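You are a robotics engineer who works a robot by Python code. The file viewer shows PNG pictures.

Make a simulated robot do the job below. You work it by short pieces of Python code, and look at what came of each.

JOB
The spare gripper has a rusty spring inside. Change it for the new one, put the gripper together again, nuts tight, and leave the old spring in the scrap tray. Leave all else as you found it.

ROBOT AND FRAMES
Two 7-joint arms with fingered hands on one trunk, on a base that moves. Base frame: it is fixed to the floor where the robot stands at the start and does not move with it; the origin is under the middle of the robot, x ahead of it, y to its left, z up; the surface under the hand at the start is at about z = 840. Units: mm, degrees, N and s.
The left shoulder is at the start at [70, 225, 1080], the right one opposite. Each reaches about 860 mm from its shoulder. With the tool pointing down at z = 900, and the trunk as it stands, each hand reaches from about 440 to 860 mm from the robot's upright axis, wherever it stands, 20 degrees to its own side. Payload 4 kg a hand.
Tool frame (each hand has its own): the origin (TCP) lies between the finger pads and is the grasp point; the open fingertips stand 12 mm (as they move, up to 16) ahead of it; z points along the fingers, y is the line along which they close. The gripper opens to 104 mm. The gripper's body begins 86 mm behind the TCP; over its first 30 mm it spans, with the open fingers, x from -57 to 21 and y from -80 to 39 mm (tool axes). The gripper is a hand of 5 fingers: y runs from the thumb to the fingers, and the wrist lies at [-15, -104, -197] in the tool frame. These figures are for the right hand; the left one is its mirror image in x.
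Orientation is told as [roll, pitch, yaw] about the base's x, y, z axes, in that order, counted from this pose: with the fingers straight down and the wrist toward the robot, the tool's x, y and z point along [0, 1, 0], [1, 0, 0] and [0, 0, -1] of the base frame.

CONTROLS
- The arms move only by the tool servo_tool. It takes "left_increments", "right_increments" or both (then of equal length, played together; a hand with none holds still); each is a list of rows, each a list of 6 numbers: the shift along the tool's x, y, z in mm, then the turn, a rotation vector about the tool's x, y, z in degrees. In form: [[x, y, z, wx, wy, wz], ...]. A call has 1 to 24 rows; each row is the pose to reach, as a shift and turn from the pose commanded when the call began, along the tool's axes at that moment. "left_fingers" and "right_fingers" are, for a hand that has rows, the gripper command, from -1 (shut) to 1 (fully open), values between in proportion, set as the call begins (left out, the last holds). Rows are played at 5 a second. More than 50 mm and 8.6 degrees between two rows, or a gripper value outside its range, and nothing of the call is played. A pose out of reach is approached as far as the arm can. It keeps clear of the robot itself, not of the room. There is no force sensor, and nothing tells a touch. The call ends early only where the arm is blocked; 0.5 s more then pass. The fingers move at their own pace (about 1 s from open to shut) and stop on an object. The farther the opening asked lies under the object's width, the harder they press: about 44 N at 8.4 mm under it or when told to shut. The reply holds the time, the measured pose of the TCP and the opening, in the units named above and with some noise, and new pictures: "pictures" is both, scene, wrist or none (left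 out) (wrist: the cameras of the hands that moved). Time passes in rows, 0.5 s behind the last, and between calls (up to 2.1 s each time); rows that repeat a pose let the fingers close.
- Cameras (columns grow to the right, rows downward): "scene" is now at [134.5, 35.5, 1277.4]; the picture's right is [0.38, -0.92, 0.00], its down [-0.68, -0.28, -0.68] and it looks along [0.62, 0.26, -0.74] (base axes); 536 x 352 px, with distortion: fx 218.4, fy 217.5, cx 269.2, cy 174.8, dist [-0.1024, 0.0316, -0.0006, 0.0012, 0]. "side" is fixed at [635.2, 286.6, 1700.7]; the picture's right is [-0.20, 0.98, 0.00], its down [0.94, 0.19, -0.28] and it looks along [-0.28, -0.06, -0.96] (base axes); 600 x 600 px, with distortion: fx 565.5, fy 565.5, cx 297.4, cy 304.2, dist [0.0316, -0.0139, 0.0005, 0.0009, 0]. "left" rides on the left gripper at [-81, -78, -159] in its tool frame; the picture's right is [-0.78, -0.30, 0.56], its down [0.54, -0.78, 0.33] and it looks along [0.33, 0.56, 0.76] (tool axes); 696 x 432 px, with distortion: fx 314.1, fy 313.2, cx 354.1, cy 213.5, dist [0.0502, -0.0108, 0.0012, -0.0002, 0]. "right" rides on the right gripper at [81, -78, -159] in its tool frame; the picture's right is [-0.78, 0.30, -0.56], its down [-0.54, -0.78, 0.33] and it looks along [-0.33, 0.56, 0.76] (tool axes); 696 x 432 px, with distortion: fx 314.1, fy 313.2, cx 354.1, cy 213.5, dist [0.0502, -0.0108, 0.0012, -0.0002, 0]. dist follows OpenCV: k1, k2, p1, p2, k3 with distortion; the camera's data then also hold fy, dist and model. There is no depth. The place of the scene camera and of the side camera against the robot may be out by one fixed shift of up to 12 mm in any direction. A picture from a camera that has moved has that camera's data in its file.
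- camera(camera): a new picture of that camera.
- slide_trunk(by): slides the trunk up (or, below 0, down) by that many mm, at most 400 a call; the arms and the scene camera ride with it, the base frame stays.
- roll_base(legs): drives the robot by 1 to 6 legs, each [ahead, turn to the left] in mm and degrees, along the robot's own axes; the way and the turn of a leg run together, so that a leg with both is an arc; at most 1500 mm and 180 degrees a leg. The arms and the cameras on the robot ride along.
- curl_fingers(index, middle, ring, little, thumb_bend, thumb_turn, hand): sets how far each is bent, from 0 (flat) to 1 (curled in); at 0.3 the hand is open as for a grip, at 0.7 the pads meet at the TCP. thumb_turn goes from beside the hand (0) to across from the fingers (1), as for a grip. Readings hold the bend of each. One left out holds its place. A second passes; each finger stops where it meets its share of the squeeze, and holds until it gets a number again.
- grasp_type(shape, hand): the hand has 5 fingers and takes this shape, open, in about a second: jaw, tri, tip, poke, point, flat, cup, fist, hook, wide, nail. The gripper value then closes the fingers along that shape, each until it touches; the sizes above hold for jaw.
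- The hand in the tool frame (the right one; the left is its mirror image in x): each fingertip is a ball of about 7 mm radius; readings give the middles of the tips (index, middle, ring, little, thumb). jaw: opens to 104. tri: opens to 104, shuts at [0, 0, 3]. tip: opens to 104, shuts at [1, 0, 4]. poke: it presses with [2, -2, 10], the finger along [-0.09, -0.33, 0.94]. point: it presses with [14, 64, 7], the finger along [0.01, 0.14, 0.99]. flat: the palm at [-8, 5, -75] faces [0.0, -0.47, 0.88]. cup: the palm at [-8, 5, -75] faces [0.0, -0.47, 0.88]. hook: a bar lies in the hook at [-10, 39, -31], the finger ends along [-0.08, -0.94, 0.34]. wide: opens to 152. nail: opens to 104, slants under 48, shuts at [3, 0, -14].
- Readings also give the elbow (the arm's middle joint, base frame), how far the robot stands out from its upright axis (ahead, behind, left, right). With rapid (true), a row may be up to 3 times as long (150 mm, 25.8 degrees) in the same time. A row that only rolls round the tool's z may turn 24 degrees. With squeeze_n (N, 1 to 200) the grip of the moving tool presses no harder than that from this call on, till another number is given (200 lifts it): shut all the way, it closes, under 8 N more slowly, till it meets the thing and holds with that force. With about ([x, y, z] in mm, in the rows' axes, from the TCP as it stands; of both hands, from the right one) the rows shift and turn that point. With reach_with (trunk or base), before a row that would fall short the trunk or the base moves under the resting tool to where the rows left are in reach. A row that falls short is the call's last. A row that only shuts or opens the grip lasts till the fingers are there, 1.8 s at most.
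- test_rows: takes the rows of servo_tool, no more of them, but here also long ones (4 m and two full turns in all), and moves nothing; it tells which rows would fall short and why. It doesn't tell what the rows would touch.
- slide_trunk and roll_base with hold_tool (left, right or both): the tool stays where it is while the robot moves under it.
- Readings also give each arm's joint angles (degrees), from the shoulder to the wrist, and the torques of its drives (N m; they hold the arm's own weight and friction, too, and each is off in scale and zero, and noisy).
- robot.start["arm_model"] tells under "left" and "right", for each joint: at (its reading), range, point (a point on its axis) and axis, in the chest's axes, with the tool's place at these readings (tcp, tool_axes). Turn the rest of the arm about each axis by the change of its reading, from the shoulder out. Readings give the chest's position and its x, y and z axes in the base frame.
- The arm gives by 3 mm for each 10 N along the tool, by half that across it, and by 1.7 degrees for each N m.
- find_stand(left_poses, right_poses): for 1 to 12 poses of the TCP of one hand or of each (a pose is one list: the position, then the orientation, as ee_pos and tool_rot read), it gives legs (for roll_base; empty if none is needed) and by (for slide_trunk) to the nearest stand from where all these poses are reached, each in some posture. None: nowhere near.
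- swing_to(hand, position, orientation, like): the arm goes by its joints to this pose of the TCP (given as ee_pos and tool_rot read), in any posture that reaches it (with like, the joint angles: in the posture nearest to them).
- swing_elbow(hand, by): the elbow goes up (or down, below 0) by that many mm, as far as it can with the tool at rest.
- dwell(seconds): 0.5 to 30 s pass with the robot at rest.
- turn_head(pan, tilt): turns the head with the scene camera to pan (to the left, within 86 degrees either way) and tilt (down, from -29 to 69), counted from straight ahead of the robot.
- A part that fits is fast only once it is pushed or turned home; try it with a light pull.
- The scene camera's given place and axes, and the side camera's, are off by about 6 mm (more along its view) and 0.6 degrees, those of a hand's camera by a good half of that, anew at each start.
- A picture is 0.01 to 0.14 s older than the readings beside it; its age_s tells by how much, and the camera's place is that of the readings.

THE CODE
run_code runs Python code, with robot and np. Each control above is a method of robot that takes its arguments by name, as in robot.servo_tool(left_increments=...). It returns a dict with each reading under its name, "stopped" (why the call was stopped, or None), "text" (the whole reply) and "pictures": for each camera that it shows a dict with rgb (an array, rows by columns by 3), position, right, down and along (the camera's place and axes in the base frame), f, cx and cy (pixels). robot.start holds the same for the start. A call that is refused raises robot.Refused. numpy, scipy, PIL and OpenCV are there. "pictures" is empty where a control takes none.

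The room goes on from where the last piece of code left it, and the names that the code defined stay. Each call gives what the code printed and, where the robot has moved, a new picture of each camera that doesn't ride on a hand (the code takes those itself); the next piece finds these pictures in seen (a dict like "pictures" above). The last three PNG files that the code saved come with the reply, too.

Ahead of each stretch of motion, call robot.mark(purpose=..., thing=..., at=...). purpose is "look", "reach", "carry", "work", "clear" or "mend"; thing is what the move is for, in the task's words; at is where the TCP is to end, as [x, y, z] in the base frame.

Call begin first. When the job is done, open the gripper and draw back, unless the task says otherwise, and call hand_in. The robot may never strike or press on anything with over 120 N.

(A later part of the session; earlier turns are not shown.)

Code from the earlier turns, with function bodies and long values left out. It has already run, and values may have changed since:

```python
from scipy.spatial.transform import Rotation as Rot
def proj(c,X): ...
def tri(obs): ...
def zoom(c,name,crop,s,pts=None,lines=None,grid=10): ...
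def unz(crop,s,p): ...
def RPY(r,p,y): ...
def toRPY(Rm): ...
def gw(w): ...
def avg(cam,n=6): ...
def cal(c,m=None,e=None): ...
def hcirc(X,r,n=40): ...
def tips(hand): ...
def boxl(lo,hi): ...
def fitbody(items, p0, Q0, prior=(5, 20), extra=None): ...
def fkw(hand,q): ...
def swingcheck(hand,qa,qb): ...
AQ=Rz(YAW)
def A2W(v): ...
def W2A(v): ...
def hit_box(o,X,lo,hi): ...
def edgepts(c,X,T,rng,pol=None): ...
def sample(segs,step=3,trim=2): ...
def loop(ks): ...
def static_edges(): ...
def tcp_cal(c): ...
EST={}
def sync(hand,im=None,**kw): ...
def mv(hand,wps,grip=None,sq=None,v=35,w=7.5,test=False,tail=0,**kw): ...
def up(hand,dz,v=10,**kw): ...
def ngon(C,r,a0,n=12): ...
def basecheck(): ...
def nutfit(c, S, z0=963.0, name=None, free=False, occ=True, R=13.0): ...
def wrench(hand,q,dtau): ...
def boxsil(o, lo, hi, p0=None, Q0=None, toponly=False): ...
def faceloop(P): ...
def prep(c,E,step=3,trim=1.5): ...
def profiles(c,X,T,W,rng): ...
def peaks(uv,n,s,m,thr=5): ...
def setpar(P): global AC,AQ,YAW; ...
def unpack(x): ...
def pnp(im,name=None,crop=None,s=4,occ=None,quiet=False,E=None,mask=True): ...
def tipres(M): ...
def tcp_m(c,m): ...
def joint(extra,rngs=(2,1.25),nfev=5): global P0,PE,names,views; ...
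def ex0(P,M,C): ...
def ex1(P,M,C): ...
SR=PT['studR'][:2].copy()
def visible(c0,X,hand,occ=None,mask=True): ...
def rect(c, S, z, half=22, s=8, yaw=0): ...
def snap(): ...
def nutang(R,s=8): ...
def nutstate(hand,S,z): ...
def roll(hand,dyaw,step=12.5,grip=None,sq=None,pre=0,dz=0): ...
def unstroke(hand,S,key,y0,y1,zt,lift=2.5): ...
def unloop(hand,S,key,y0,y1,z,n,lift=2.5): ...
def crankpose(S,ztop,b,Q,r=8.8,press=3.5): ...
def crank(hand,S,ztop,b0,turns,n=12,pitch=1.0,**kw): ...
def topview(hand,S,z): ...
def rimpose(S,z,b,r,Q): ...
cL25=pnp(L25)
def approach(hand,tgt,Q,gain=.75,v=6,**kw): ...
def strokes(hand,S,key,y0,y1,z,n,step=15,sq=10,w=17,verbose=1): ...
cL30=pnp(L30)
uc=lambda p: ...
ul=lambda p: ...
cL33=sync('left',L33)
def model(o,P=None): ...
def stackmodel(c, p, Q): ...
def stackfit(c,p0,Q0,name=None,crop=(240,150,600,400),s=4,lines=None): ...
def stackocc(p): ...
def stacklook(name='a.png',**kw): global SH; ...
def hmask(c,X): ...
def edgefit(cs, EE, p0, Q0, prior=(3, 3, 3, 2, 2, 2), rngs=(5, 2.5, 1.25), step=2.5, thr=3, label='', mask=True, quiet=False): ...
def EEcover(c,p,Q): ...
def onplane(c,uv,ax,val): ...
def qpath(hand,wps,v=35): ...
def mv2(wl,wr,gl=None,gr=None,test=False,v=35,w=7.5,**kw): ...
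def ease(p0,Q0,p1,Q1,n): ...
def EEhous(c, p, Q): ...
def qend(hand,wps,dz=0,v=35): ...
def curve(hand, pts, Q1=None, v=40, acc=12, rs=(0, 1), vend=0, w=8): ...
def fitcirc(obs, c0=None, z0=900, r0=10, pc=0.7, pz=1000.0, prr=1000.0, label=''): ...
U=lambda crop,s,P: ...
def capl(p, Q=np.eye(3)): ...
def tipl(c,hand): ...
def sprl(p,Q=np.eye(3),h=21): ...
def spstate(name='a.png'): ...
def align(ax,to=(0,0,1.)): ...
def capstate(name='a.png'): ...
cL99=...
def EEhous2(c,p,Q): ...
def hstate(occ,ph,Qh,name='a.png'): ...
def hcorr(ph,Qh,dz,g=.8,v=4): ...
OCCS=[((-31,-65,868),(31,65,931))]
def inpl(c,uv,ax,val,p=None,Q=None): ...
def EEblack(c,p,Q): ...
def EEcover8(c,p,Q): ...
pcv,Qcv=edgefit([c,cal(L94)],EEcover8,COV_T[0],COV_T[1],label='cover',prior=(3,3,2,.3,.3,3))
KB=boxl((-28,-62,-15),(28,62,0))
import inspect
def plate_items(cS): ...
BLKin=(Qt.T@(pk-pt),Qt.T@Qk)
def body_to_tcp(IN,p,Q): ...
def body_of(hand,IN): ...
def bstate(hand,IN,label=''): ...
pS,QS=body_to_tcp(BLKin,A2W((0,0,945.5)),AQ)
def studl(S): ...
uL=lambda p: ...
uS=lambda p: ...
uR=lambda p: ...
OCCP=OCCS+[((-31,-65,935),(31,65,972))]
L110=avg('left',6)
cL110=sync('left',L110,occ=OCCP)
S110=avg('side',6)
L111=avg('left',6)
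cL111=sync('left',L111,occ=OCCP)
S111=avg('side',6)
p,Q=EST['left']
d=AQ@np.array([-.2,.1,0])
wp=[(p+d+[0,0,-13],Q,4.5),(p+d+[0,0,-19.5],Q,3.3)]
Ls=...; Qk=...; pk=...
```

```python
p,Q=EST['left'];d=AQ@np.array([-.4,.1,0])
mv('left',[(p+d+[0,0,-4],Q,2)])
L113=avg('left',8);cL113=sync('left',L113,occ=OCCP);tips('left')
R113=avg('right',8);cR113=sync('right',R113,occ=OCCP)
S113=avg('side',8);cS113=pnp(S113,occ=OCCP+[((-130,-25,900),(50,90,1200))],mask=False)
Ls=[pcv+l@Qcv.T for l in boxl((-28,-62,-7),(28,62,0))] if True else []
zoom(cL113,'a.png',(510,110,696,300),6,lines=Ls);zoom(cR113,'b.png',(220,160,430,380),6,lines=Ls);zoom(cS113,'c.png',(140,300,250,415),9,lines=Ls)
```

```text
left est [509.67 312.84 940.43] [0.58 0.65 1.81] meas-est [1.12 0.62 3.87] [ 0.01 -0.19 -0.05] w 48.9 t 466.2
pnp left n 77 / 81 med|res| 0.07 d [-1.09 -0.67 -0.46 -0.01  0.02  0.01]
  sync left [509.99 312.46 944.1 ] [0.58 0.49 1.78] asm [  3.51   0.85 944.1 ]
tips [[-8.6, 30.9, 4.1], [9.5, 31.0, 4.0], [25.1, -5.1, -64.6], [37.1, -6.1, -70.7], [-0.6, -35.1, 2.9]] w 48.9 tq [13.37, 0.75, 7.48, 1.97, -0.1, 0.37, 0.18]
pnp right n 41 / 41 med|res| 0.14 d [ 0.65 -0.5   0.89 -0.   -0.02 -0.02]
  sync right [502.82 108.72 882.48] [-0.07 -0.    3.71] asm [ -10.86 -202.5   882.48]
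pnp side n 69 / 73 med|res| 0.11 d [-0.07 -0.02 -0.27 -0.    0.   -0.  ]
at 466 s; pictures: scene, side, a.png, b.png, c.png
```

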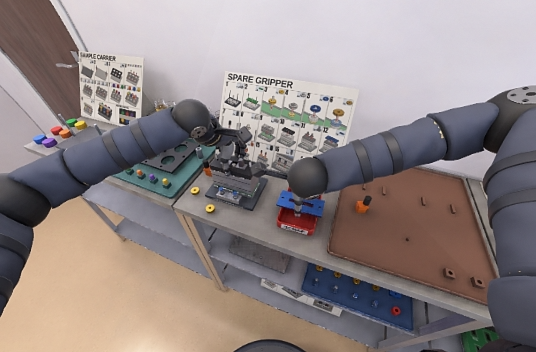

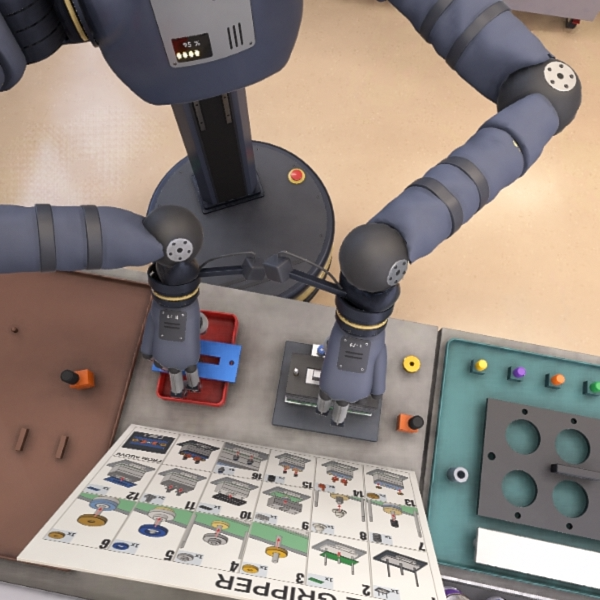

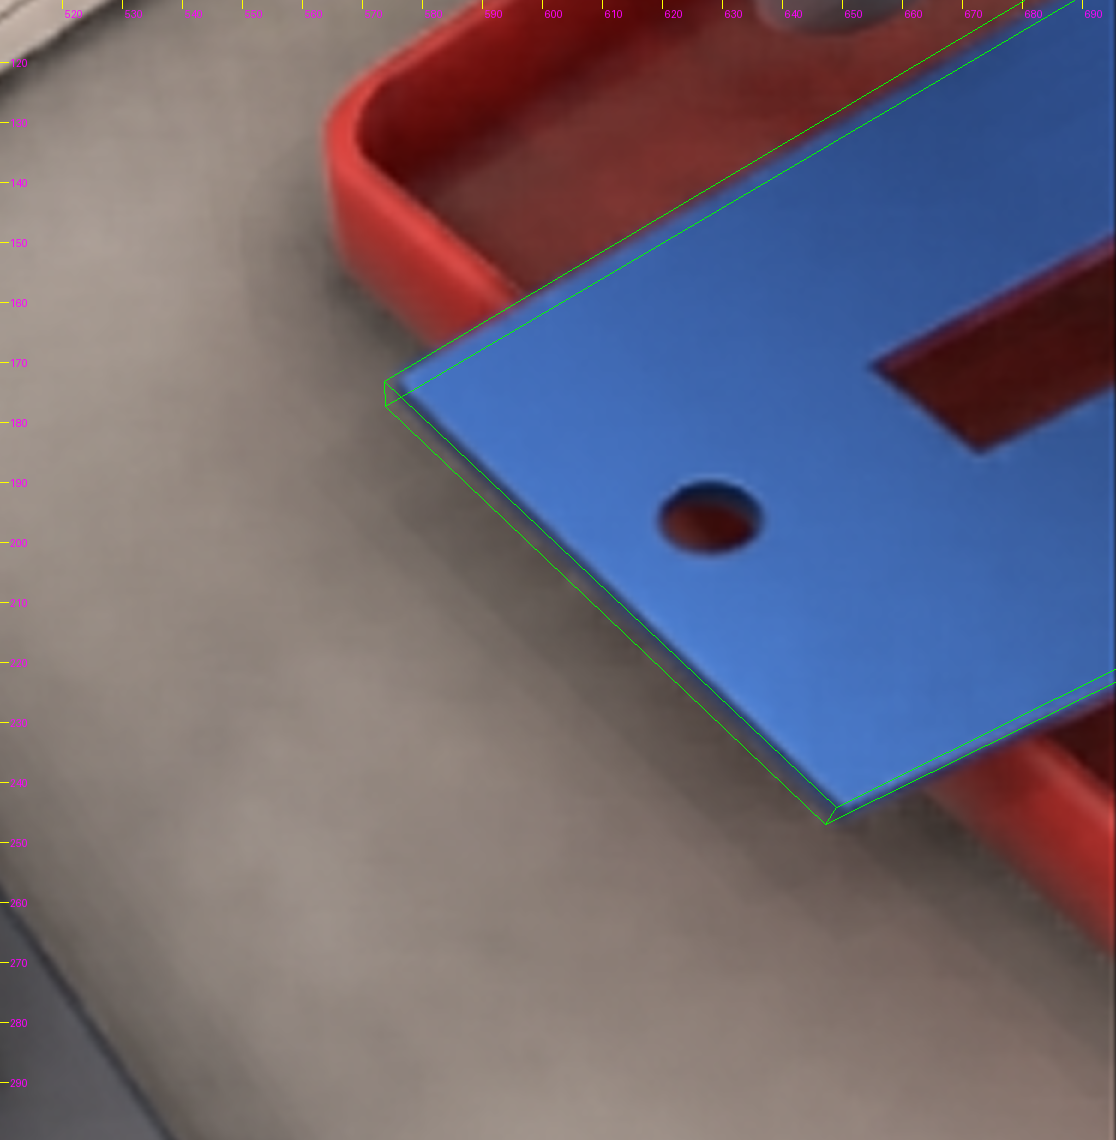

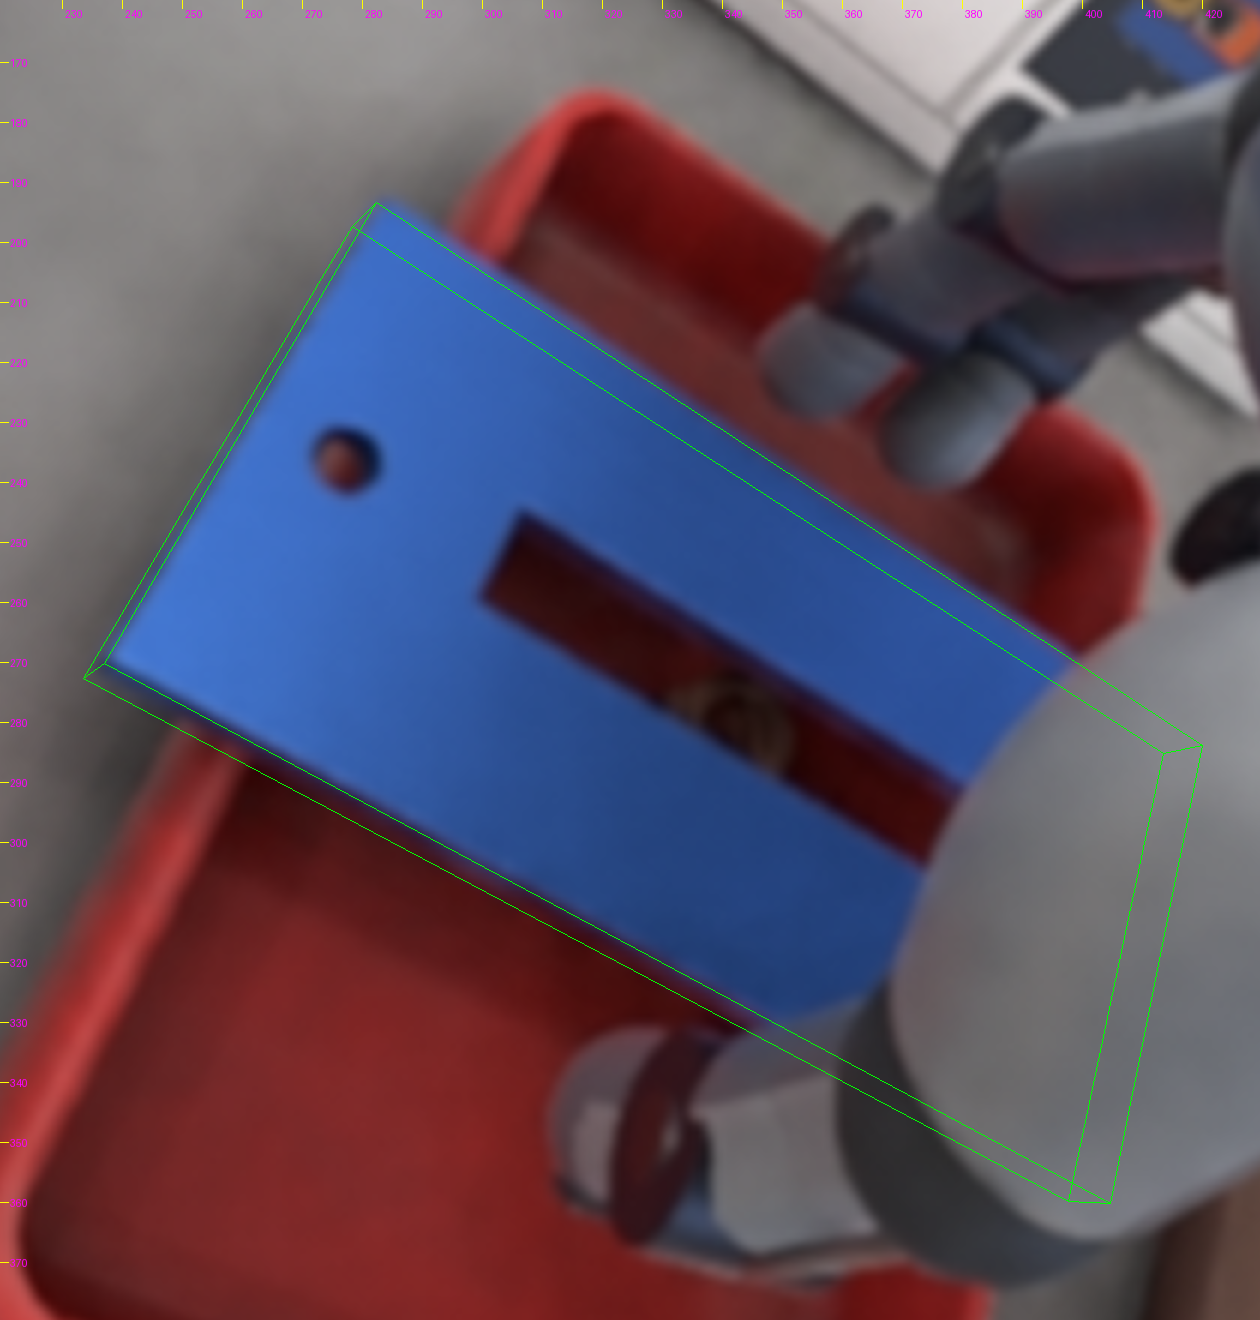

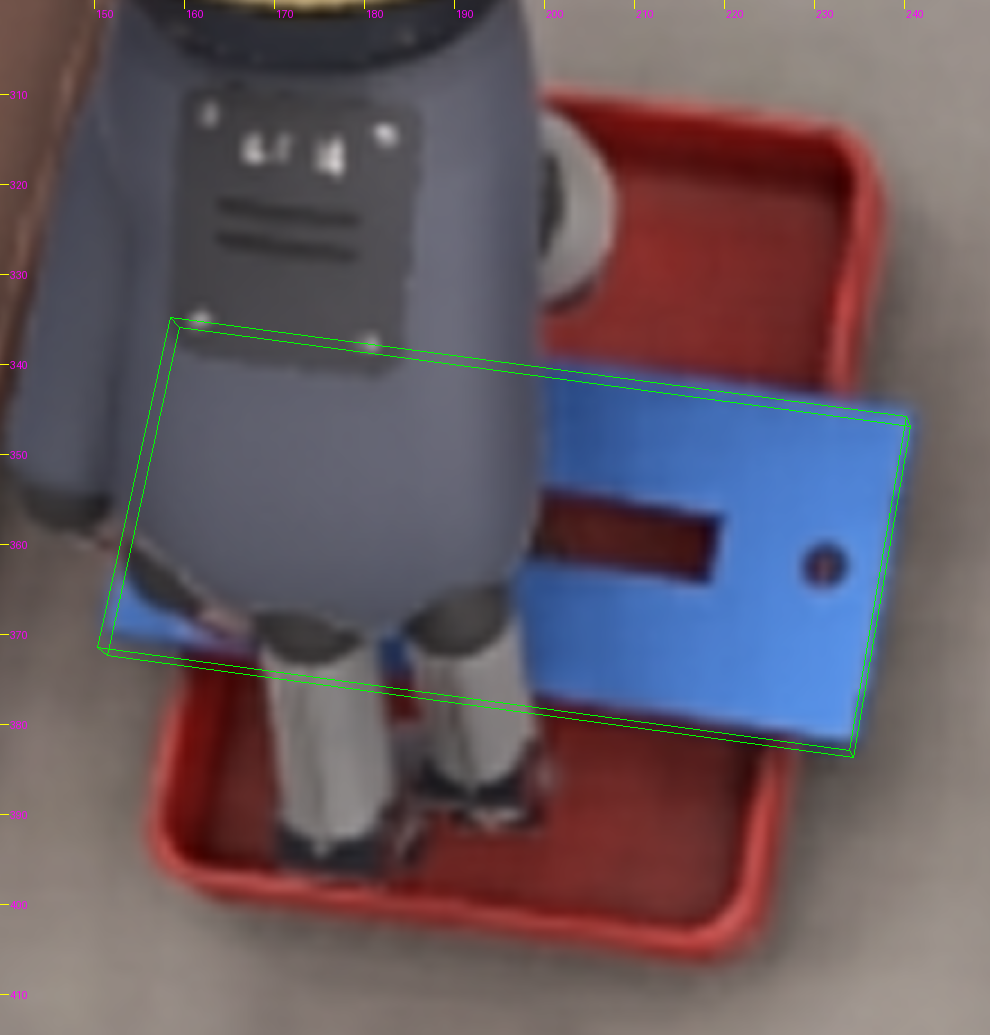

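```python
uL=lambda p:unz((510,110,696,300),6,p);uR=lambda p:unz((220,160,430,380),6,p);uS=lambda p:unz((140,300,250,415),9,p)
it=[(cL113,'p',(28,62,0),uL((399,379)),.4),(cL113,'p',(-28,62,0),uL((843,807)),.4),(cL113,'p',(0,52,0),uL((711,517)),.3),
 (cR113,'p',(28,62,0),uR((388,198)),.5),(cR113,'p',(-28,62,0),uR((112,658)),.5),(cR113,'p',(0,52,0),uR((347,460)),.3),(cR113,'l',[(28,62,0),(28,-62,0)],uR((1075,655)),.3),(cR113,'l',[(-28,62,0),(-28,-62,0)],uR((700,985)),.6),
 (cS113,'p',(-28,62,0),uS((912,406)),.3),(cS113,'p',(28,62,0),uS((855,744)),.3),(cS113,'p',(0,52,0),uS((825,565)),.3),(cS113,'p',(28,-62,0),uS((107,637)),.4)]
pcv2,Qcv2=fitbody(it,pcv,Qcv,prior=(5,2));print(pcv2,Rot.from_matrix(Qcv2).as_euler('xyz',degrees=True))
for a,b,c_ in (((868,366),(522,509),(724,514)),((980,455),(478,600),(711,584))):
    X,r=tri([(cL113,uL(a)),(cR113,uR(b)),(cS113,uS(c_))]);print((X-pcv2)@Qcv2,r)
def covl(p,Q,t=8):
    return [p+l@Q.T for l in boxl((-28,-62,-t),(28,62,0))]+[p+hcirc((0,s*52,z),3.7)@Q.T for s in(-1,1) for z in(0,-t)]+[p+l@Q.T for l in boxl((-5.5,-33.5,-t),(5.5,33.5,0))]
zoom(cL113,'a.png',(570,140,696,260),10,lines=covl(pcv2,Qcv2,5));zoom(cL113,'b.png',(570,140,696,260),10);zoom(cR113,'c.png',(230,185,340,300),10,lines=covl(pcv2,Qcv2,5))
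```

```text
res [-4.2 -0.6  1.5  0.4 -1.7 -1.5 -1.9  0.  -1.6  0.9  0.2  1.  -1.1  0.3 -1.3 -0.3 -2.2 -1.  -2.3 -0.8 -3.3 -1.5] sd [0.2  0.11 0.48 0.4  0.6  0.15]
[501.7  108.37 877.38] [-0.5   0.92  2.93]
[-1.92 38.93 16.52] [6.38, 2.02, 1.04]
[  1.25  29.74 -18.21] [8.46, 2.65, 2.17]
at 466 s; pictures: a.png, b.png, c.png
```

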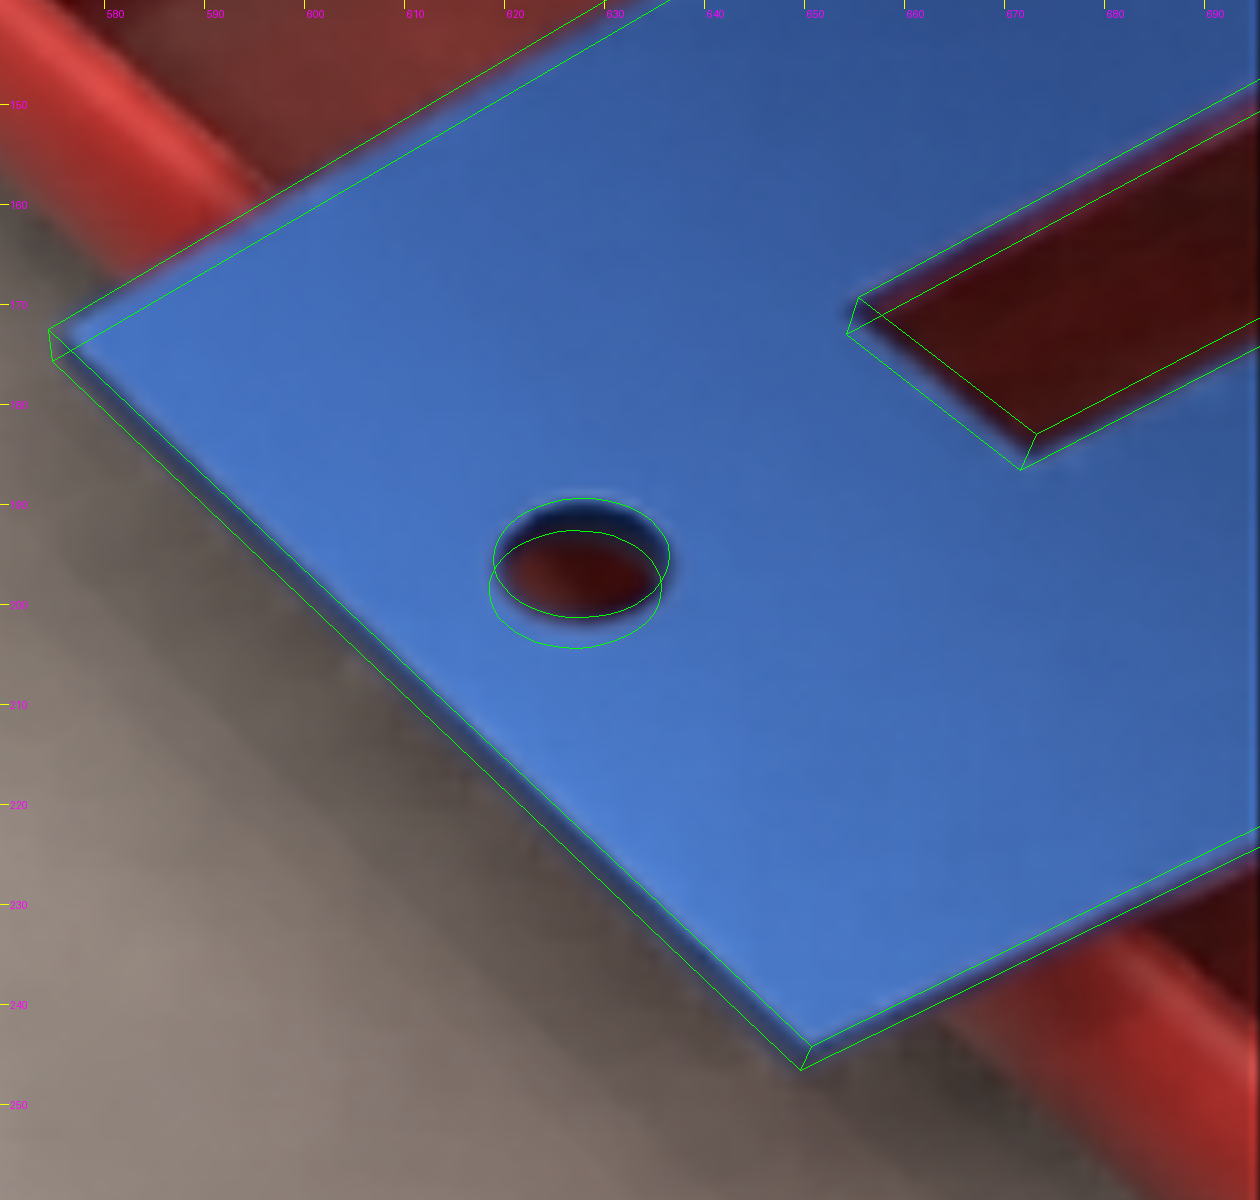

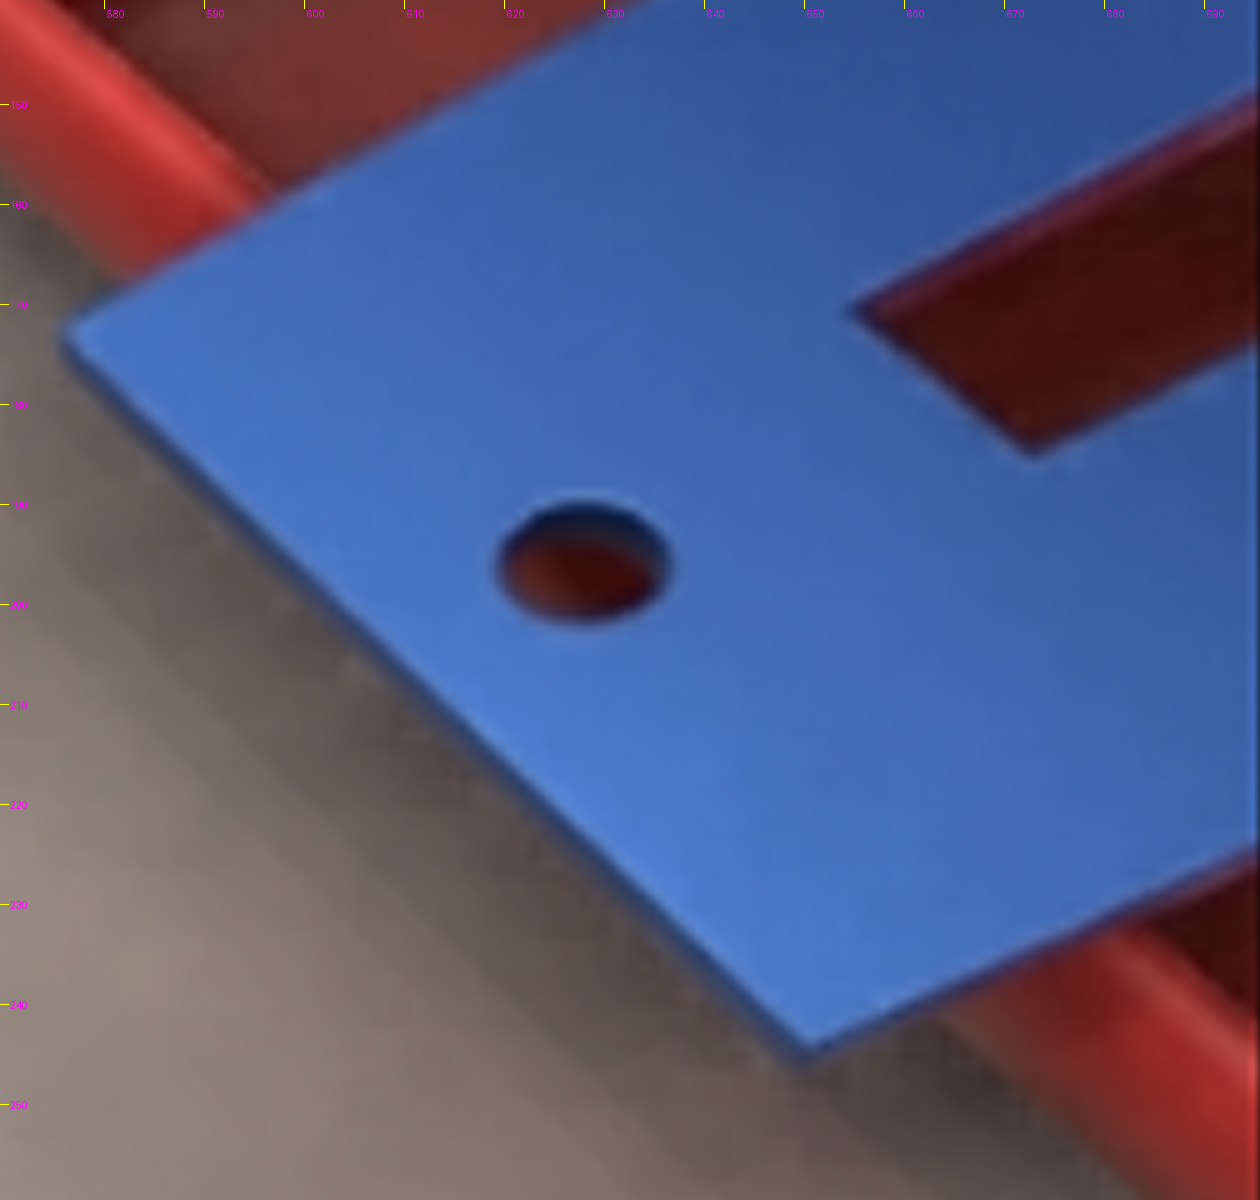

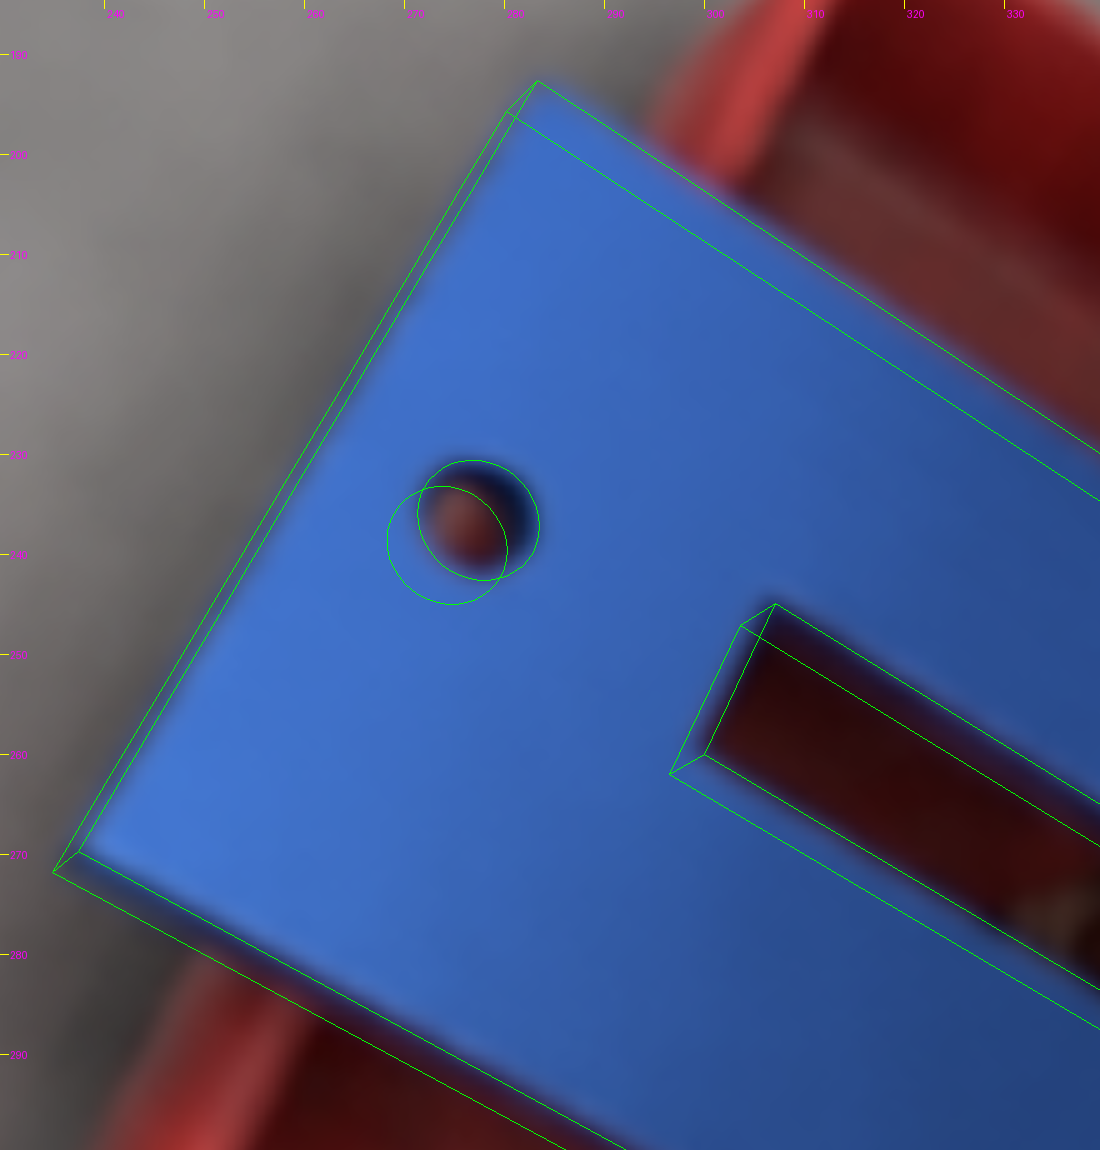

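```python
def zl(zs): return [A2W([(28,-62,z),(-28,-62,z),(-28,-30,z)]) for z in zs]
out=[]
for nm in ['cL13','cL15','cL25','cL30','cL33','cL34','cL40','cR56','cR58','cR59']:
    if nm in globals():
        c=globals()[nm];print(nm,c['position'],proj(c,A2W([(-28,-62,945),(-28,62,945)])).round())
for nm in ['R2','R3','R4','R5','R6','R7','R8','R9','R10','R11','R13','R50','L2','L3','L4','L5','L9','L10','L11','L23','L24']:
    c=cal(globals()[nm]) if 'cam' in globals()[nm] else None
    if c: print(nm,c['position'].round(),proj(c,A2W([(-28,-62,945),(-28,62,945)])).round().tolist())
```

```text
cL13 [ 401.36  313.92 1121.66] [[515. 156.]
 [386. 328.]]
cL15 [ 431.83  275.12 1123.3 ] [[577. 227.]
 [371. 332.]]
cL25 [ 420.54  313.22 1015.23] [[863.  23.]
 [347. 138.]]
cL30 [ 409.07  229.43 1013.37] [[556.  10.]
 [252.  79.]]
cL33 [ 430.27  221.36 1075.47] [[439. 252.]
 [247. 362.]]
cL34 [ 428.23  221.   1078.94] [[439. 250.]
 [250. 358.]]
cL40 [ 429.8   221.7  1161.52] [[488. 283.]
 [340. 357.]]
cR56 [ 422.02  388.3  1160.91] [[361. 356.]
 [209. 280.]]
cR58 [ 422.83  396.57 1087.94] [[442. 363.]
 [259. 260.]]
R2 [ 423.  372. 1222.] [[308.0, 348.0], [171.0, 285.0]]
R3 [ 427.  370. 1163.] [[336.0, 350.0], [172.0, 270.0]]
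R4 [ 428.  368. 1131.] [[363.0, 350.0], [181.0, 259.0]]
R5 [ 427.  369. 1131.] [[364.0, 348.0], [184.0, 257.0]]
R6 [ 426.  369. 1131.] [[365.0, 348.0], [186.0, 258.0]]
R7 [ 426.  370. 1132.] [[365.0, 348.0], [186.0, 258.0]]
R8 [ 426.  370. 1135.] [[361.0, 347.0], [186.0, 259.0]]
R9 [ 427.  370. 1184.] [[326.0, 349.0], [173.0, 277.0]]
R10 [ 453.   72. 1023.] [[-81380.0, -48058.0], [525.0, 335.0]]
R11 [455.  72. 989.] [[-318.0, -290.0], [897.0, 651.0]]
R13 [ 468.   43. 1099.] [[2382.0, 824.0], [11692306.0, 4763034.0]]
R50 [ 468.   43. 1098.] [[2454.0, 849.0], [13067333.0, 5337152.0]]
L2 [ 412.  264. 1191.] [[547.0, 257.0], [395.0, 331.0]]
L3 [ 403.  276. 1246.] [[558.0, 245.0], [427.0, 310.0]]
L4 [ 432.  247. 1164.] [[530.0, 269.0], [369.0, 348.0]]
L5 [ 432.  253. 1135.] [[534.0, 254.0], [353.0, 346.0]]
L9 [ 461.  348. 1022.] [[485.0, 172.0], [432.0, 322.0]]
L10 [ 460.  348. 1020.] [[413.0, 196.0], [426.0, 317.0]]
L11 [ 401.  319. 1139.] [[520.0, 162.0], [400.0, 322.0]]
L23 [ 523.  249. 1159.] [[559.0, 440.0], [367.0, 320.0]]
L24 [ 422.  312. 1015.] [[896.0, 12.0], [341.0, 141.0]]
at 466 s; pictures: none, as the robot has not moved
```

```python
zs=[930.2,934,945.4,949.3,953.3]
zoom(cL30,'a.png',(330,0,600,190),5,pts=A2W([(-28,y,z) for z in zs for y in(-62,-40,-20)]))
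zoom(cL25,'b.png',(320,60,520,260),6,pts=A2W([(-28,y,z) for z in zs for y in(62,45,30)]))
zoom(cL33,'c.png',(380,200,500,320),10,pts=A2W([(-28,y,z) for z in zs for y in(-62,-40)]))
```

```text
at 466 s; pictures: a.png, b.png, c.png
```

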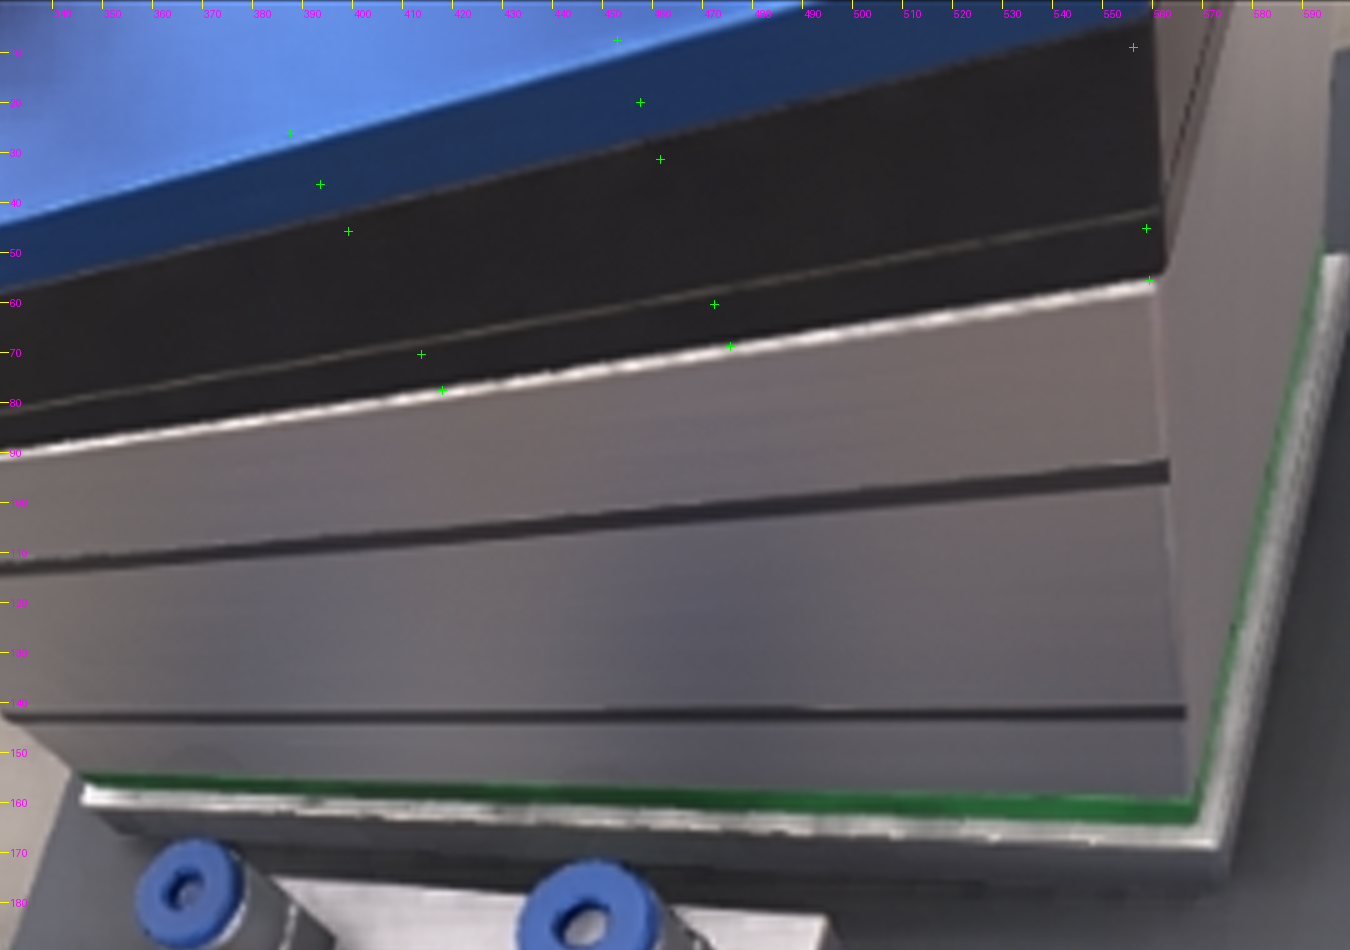

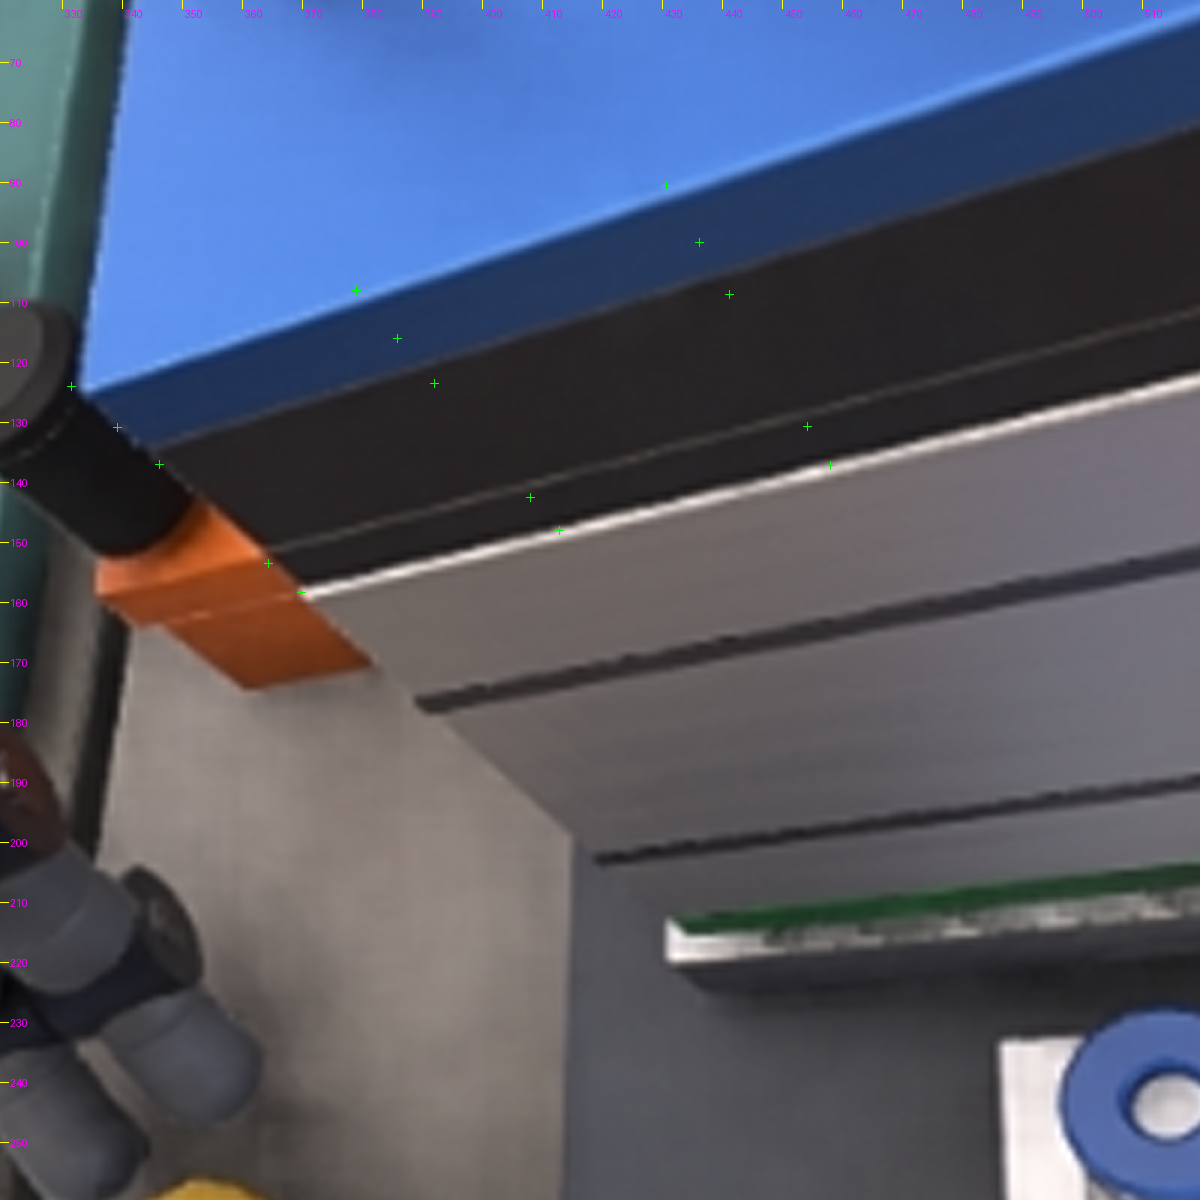

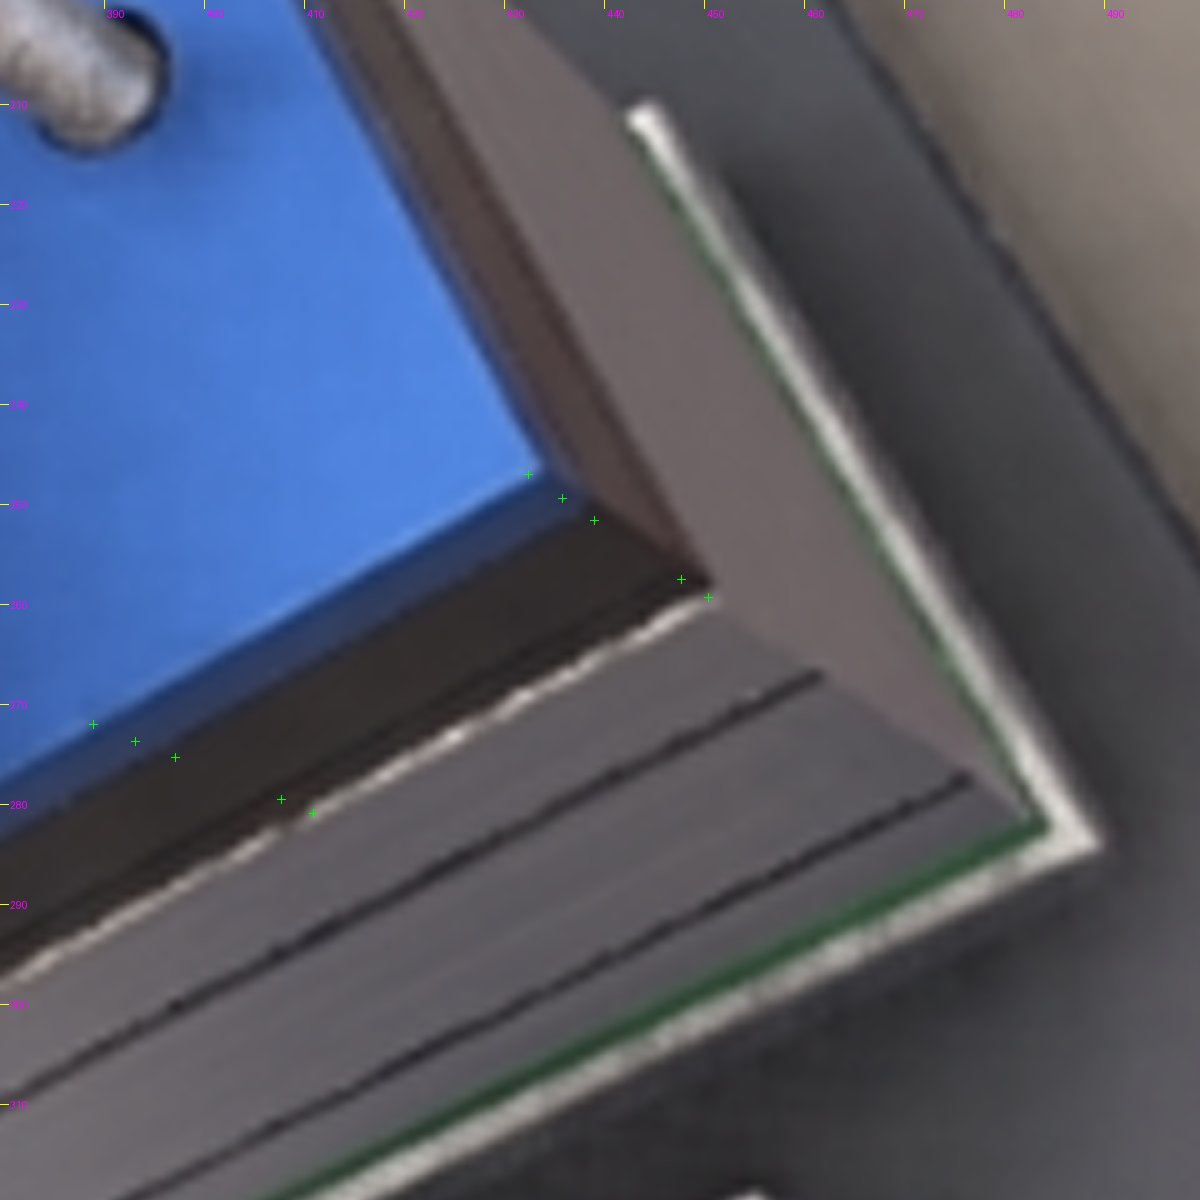

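```python
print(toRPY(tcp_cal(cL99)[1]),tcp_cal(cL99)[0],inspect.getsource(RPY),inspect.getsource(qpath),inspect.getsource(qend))
p,Q=EST['left'];EST['left']=(p+[0,0,-3.6],Q)
PW_=np.array([476,497,1000.]);QW_=RPY([0,0,-43]) if len(inspect.signature(RPY).parameters)==1 else RPY(0,0,-43)
p,Q=EST['left']
wp=[(p+[0,0,3],Q,5),(p+[0,0,3.5],Q,5)]
EST['left']=(p+[0,0,3.5],Q);wp2=curve('left',[p+[0,0,25],p+[-2,15,52],(495,400,1005),PW_],QW_,rs=(.25,1));EST['left']=(p,Q)
mv('left',wp+wp2,test=True)
```

```text
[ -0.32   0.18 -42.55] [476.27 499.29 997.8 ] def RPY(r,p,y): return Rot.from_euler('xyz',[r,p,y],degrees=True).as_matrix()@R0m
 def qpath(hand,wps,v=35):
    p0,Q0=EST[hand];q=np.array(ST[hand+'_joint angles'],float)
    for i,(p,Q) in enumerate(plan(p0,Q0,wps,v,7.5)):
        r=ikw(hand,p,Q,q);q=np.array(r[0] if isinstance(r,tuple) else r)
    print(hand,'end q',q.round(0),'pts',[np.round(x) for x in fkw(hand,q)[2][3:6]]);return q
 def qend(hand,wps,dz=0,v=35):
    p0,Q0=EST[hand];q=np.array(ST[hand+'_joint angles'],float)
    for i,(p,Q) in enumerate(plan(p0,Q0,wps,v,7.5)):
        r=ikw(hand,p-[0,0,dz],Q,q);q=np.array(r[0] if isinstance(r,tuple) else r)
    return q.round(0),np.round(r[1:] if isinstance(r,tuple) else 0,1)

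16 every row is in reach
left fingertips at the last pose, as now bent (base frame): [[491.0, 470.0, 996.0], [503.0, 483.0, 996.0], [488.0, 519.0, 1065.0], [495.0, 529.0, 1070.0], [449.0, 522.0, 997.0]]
at 466 s; pictures: scene, side
```

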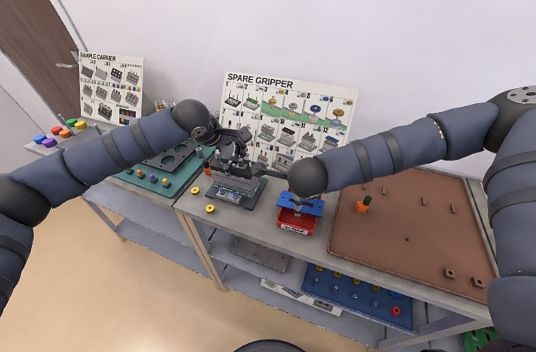

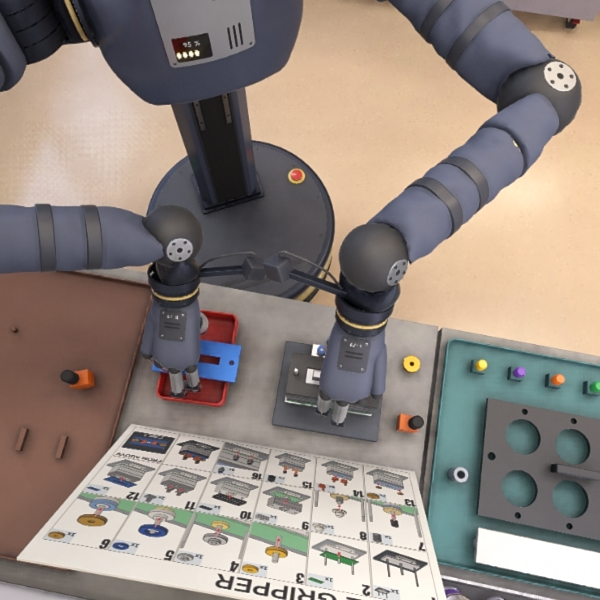

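```python
robot.mark(purpose='clear',thing='black plate',at=[476,497,1000])
mv('left',[(p+[0,0,1.5],Q,5)]+wp+wp2,grip=gw(70))
OCCP=[((-31,-65,868),(31,65,947))]
L114=avg('left',8);cL114=sync('left',L114,occ=OCCP,mask=False)
R114=avg('right',8);cR114=sync('right',R114,occ=OCCP)
KB=boxl((-28,-62,-16),(28,62,0))
zoom(cL114,'a.png',(330,0,696,300),3.6,lines=[A2W(l+[0,0,946.8]) for l in KB]+covl(pcv,Qcv,6)[:6])
S114=avg('side',8);zoom(cal(S114),'b.png',(265,325,430,450),8)
```

```text
left est [ 476.  497. 1000.] [ -0.   0. -43.] meas-est [-0.18 -0.1   0.27] [ 0.12 -0.04  0.14] w 70.5 t 470.2
pnp left n 141 / 148 med|res| 0.12 d [-0.6  -1.1  -0.14 -0.02  0.02 -0.01]
  sync left [ 474.99  496.04 1000.15] [  0.1   -0.04 -42.86] asm [ -24.98  185.56 1000.15]
pnp right n 41 / 41 med|res| 0.13 d [ 0.86 -0.55  0.82 -0.   -0.02 -0.02]
  sync right [503.09 108.82 882.31] [-0.09  0.01  3.71] asm [ -10.6  -202.41  882.31]
at 470 s; pictures: scene, side, a.png, b.png
```

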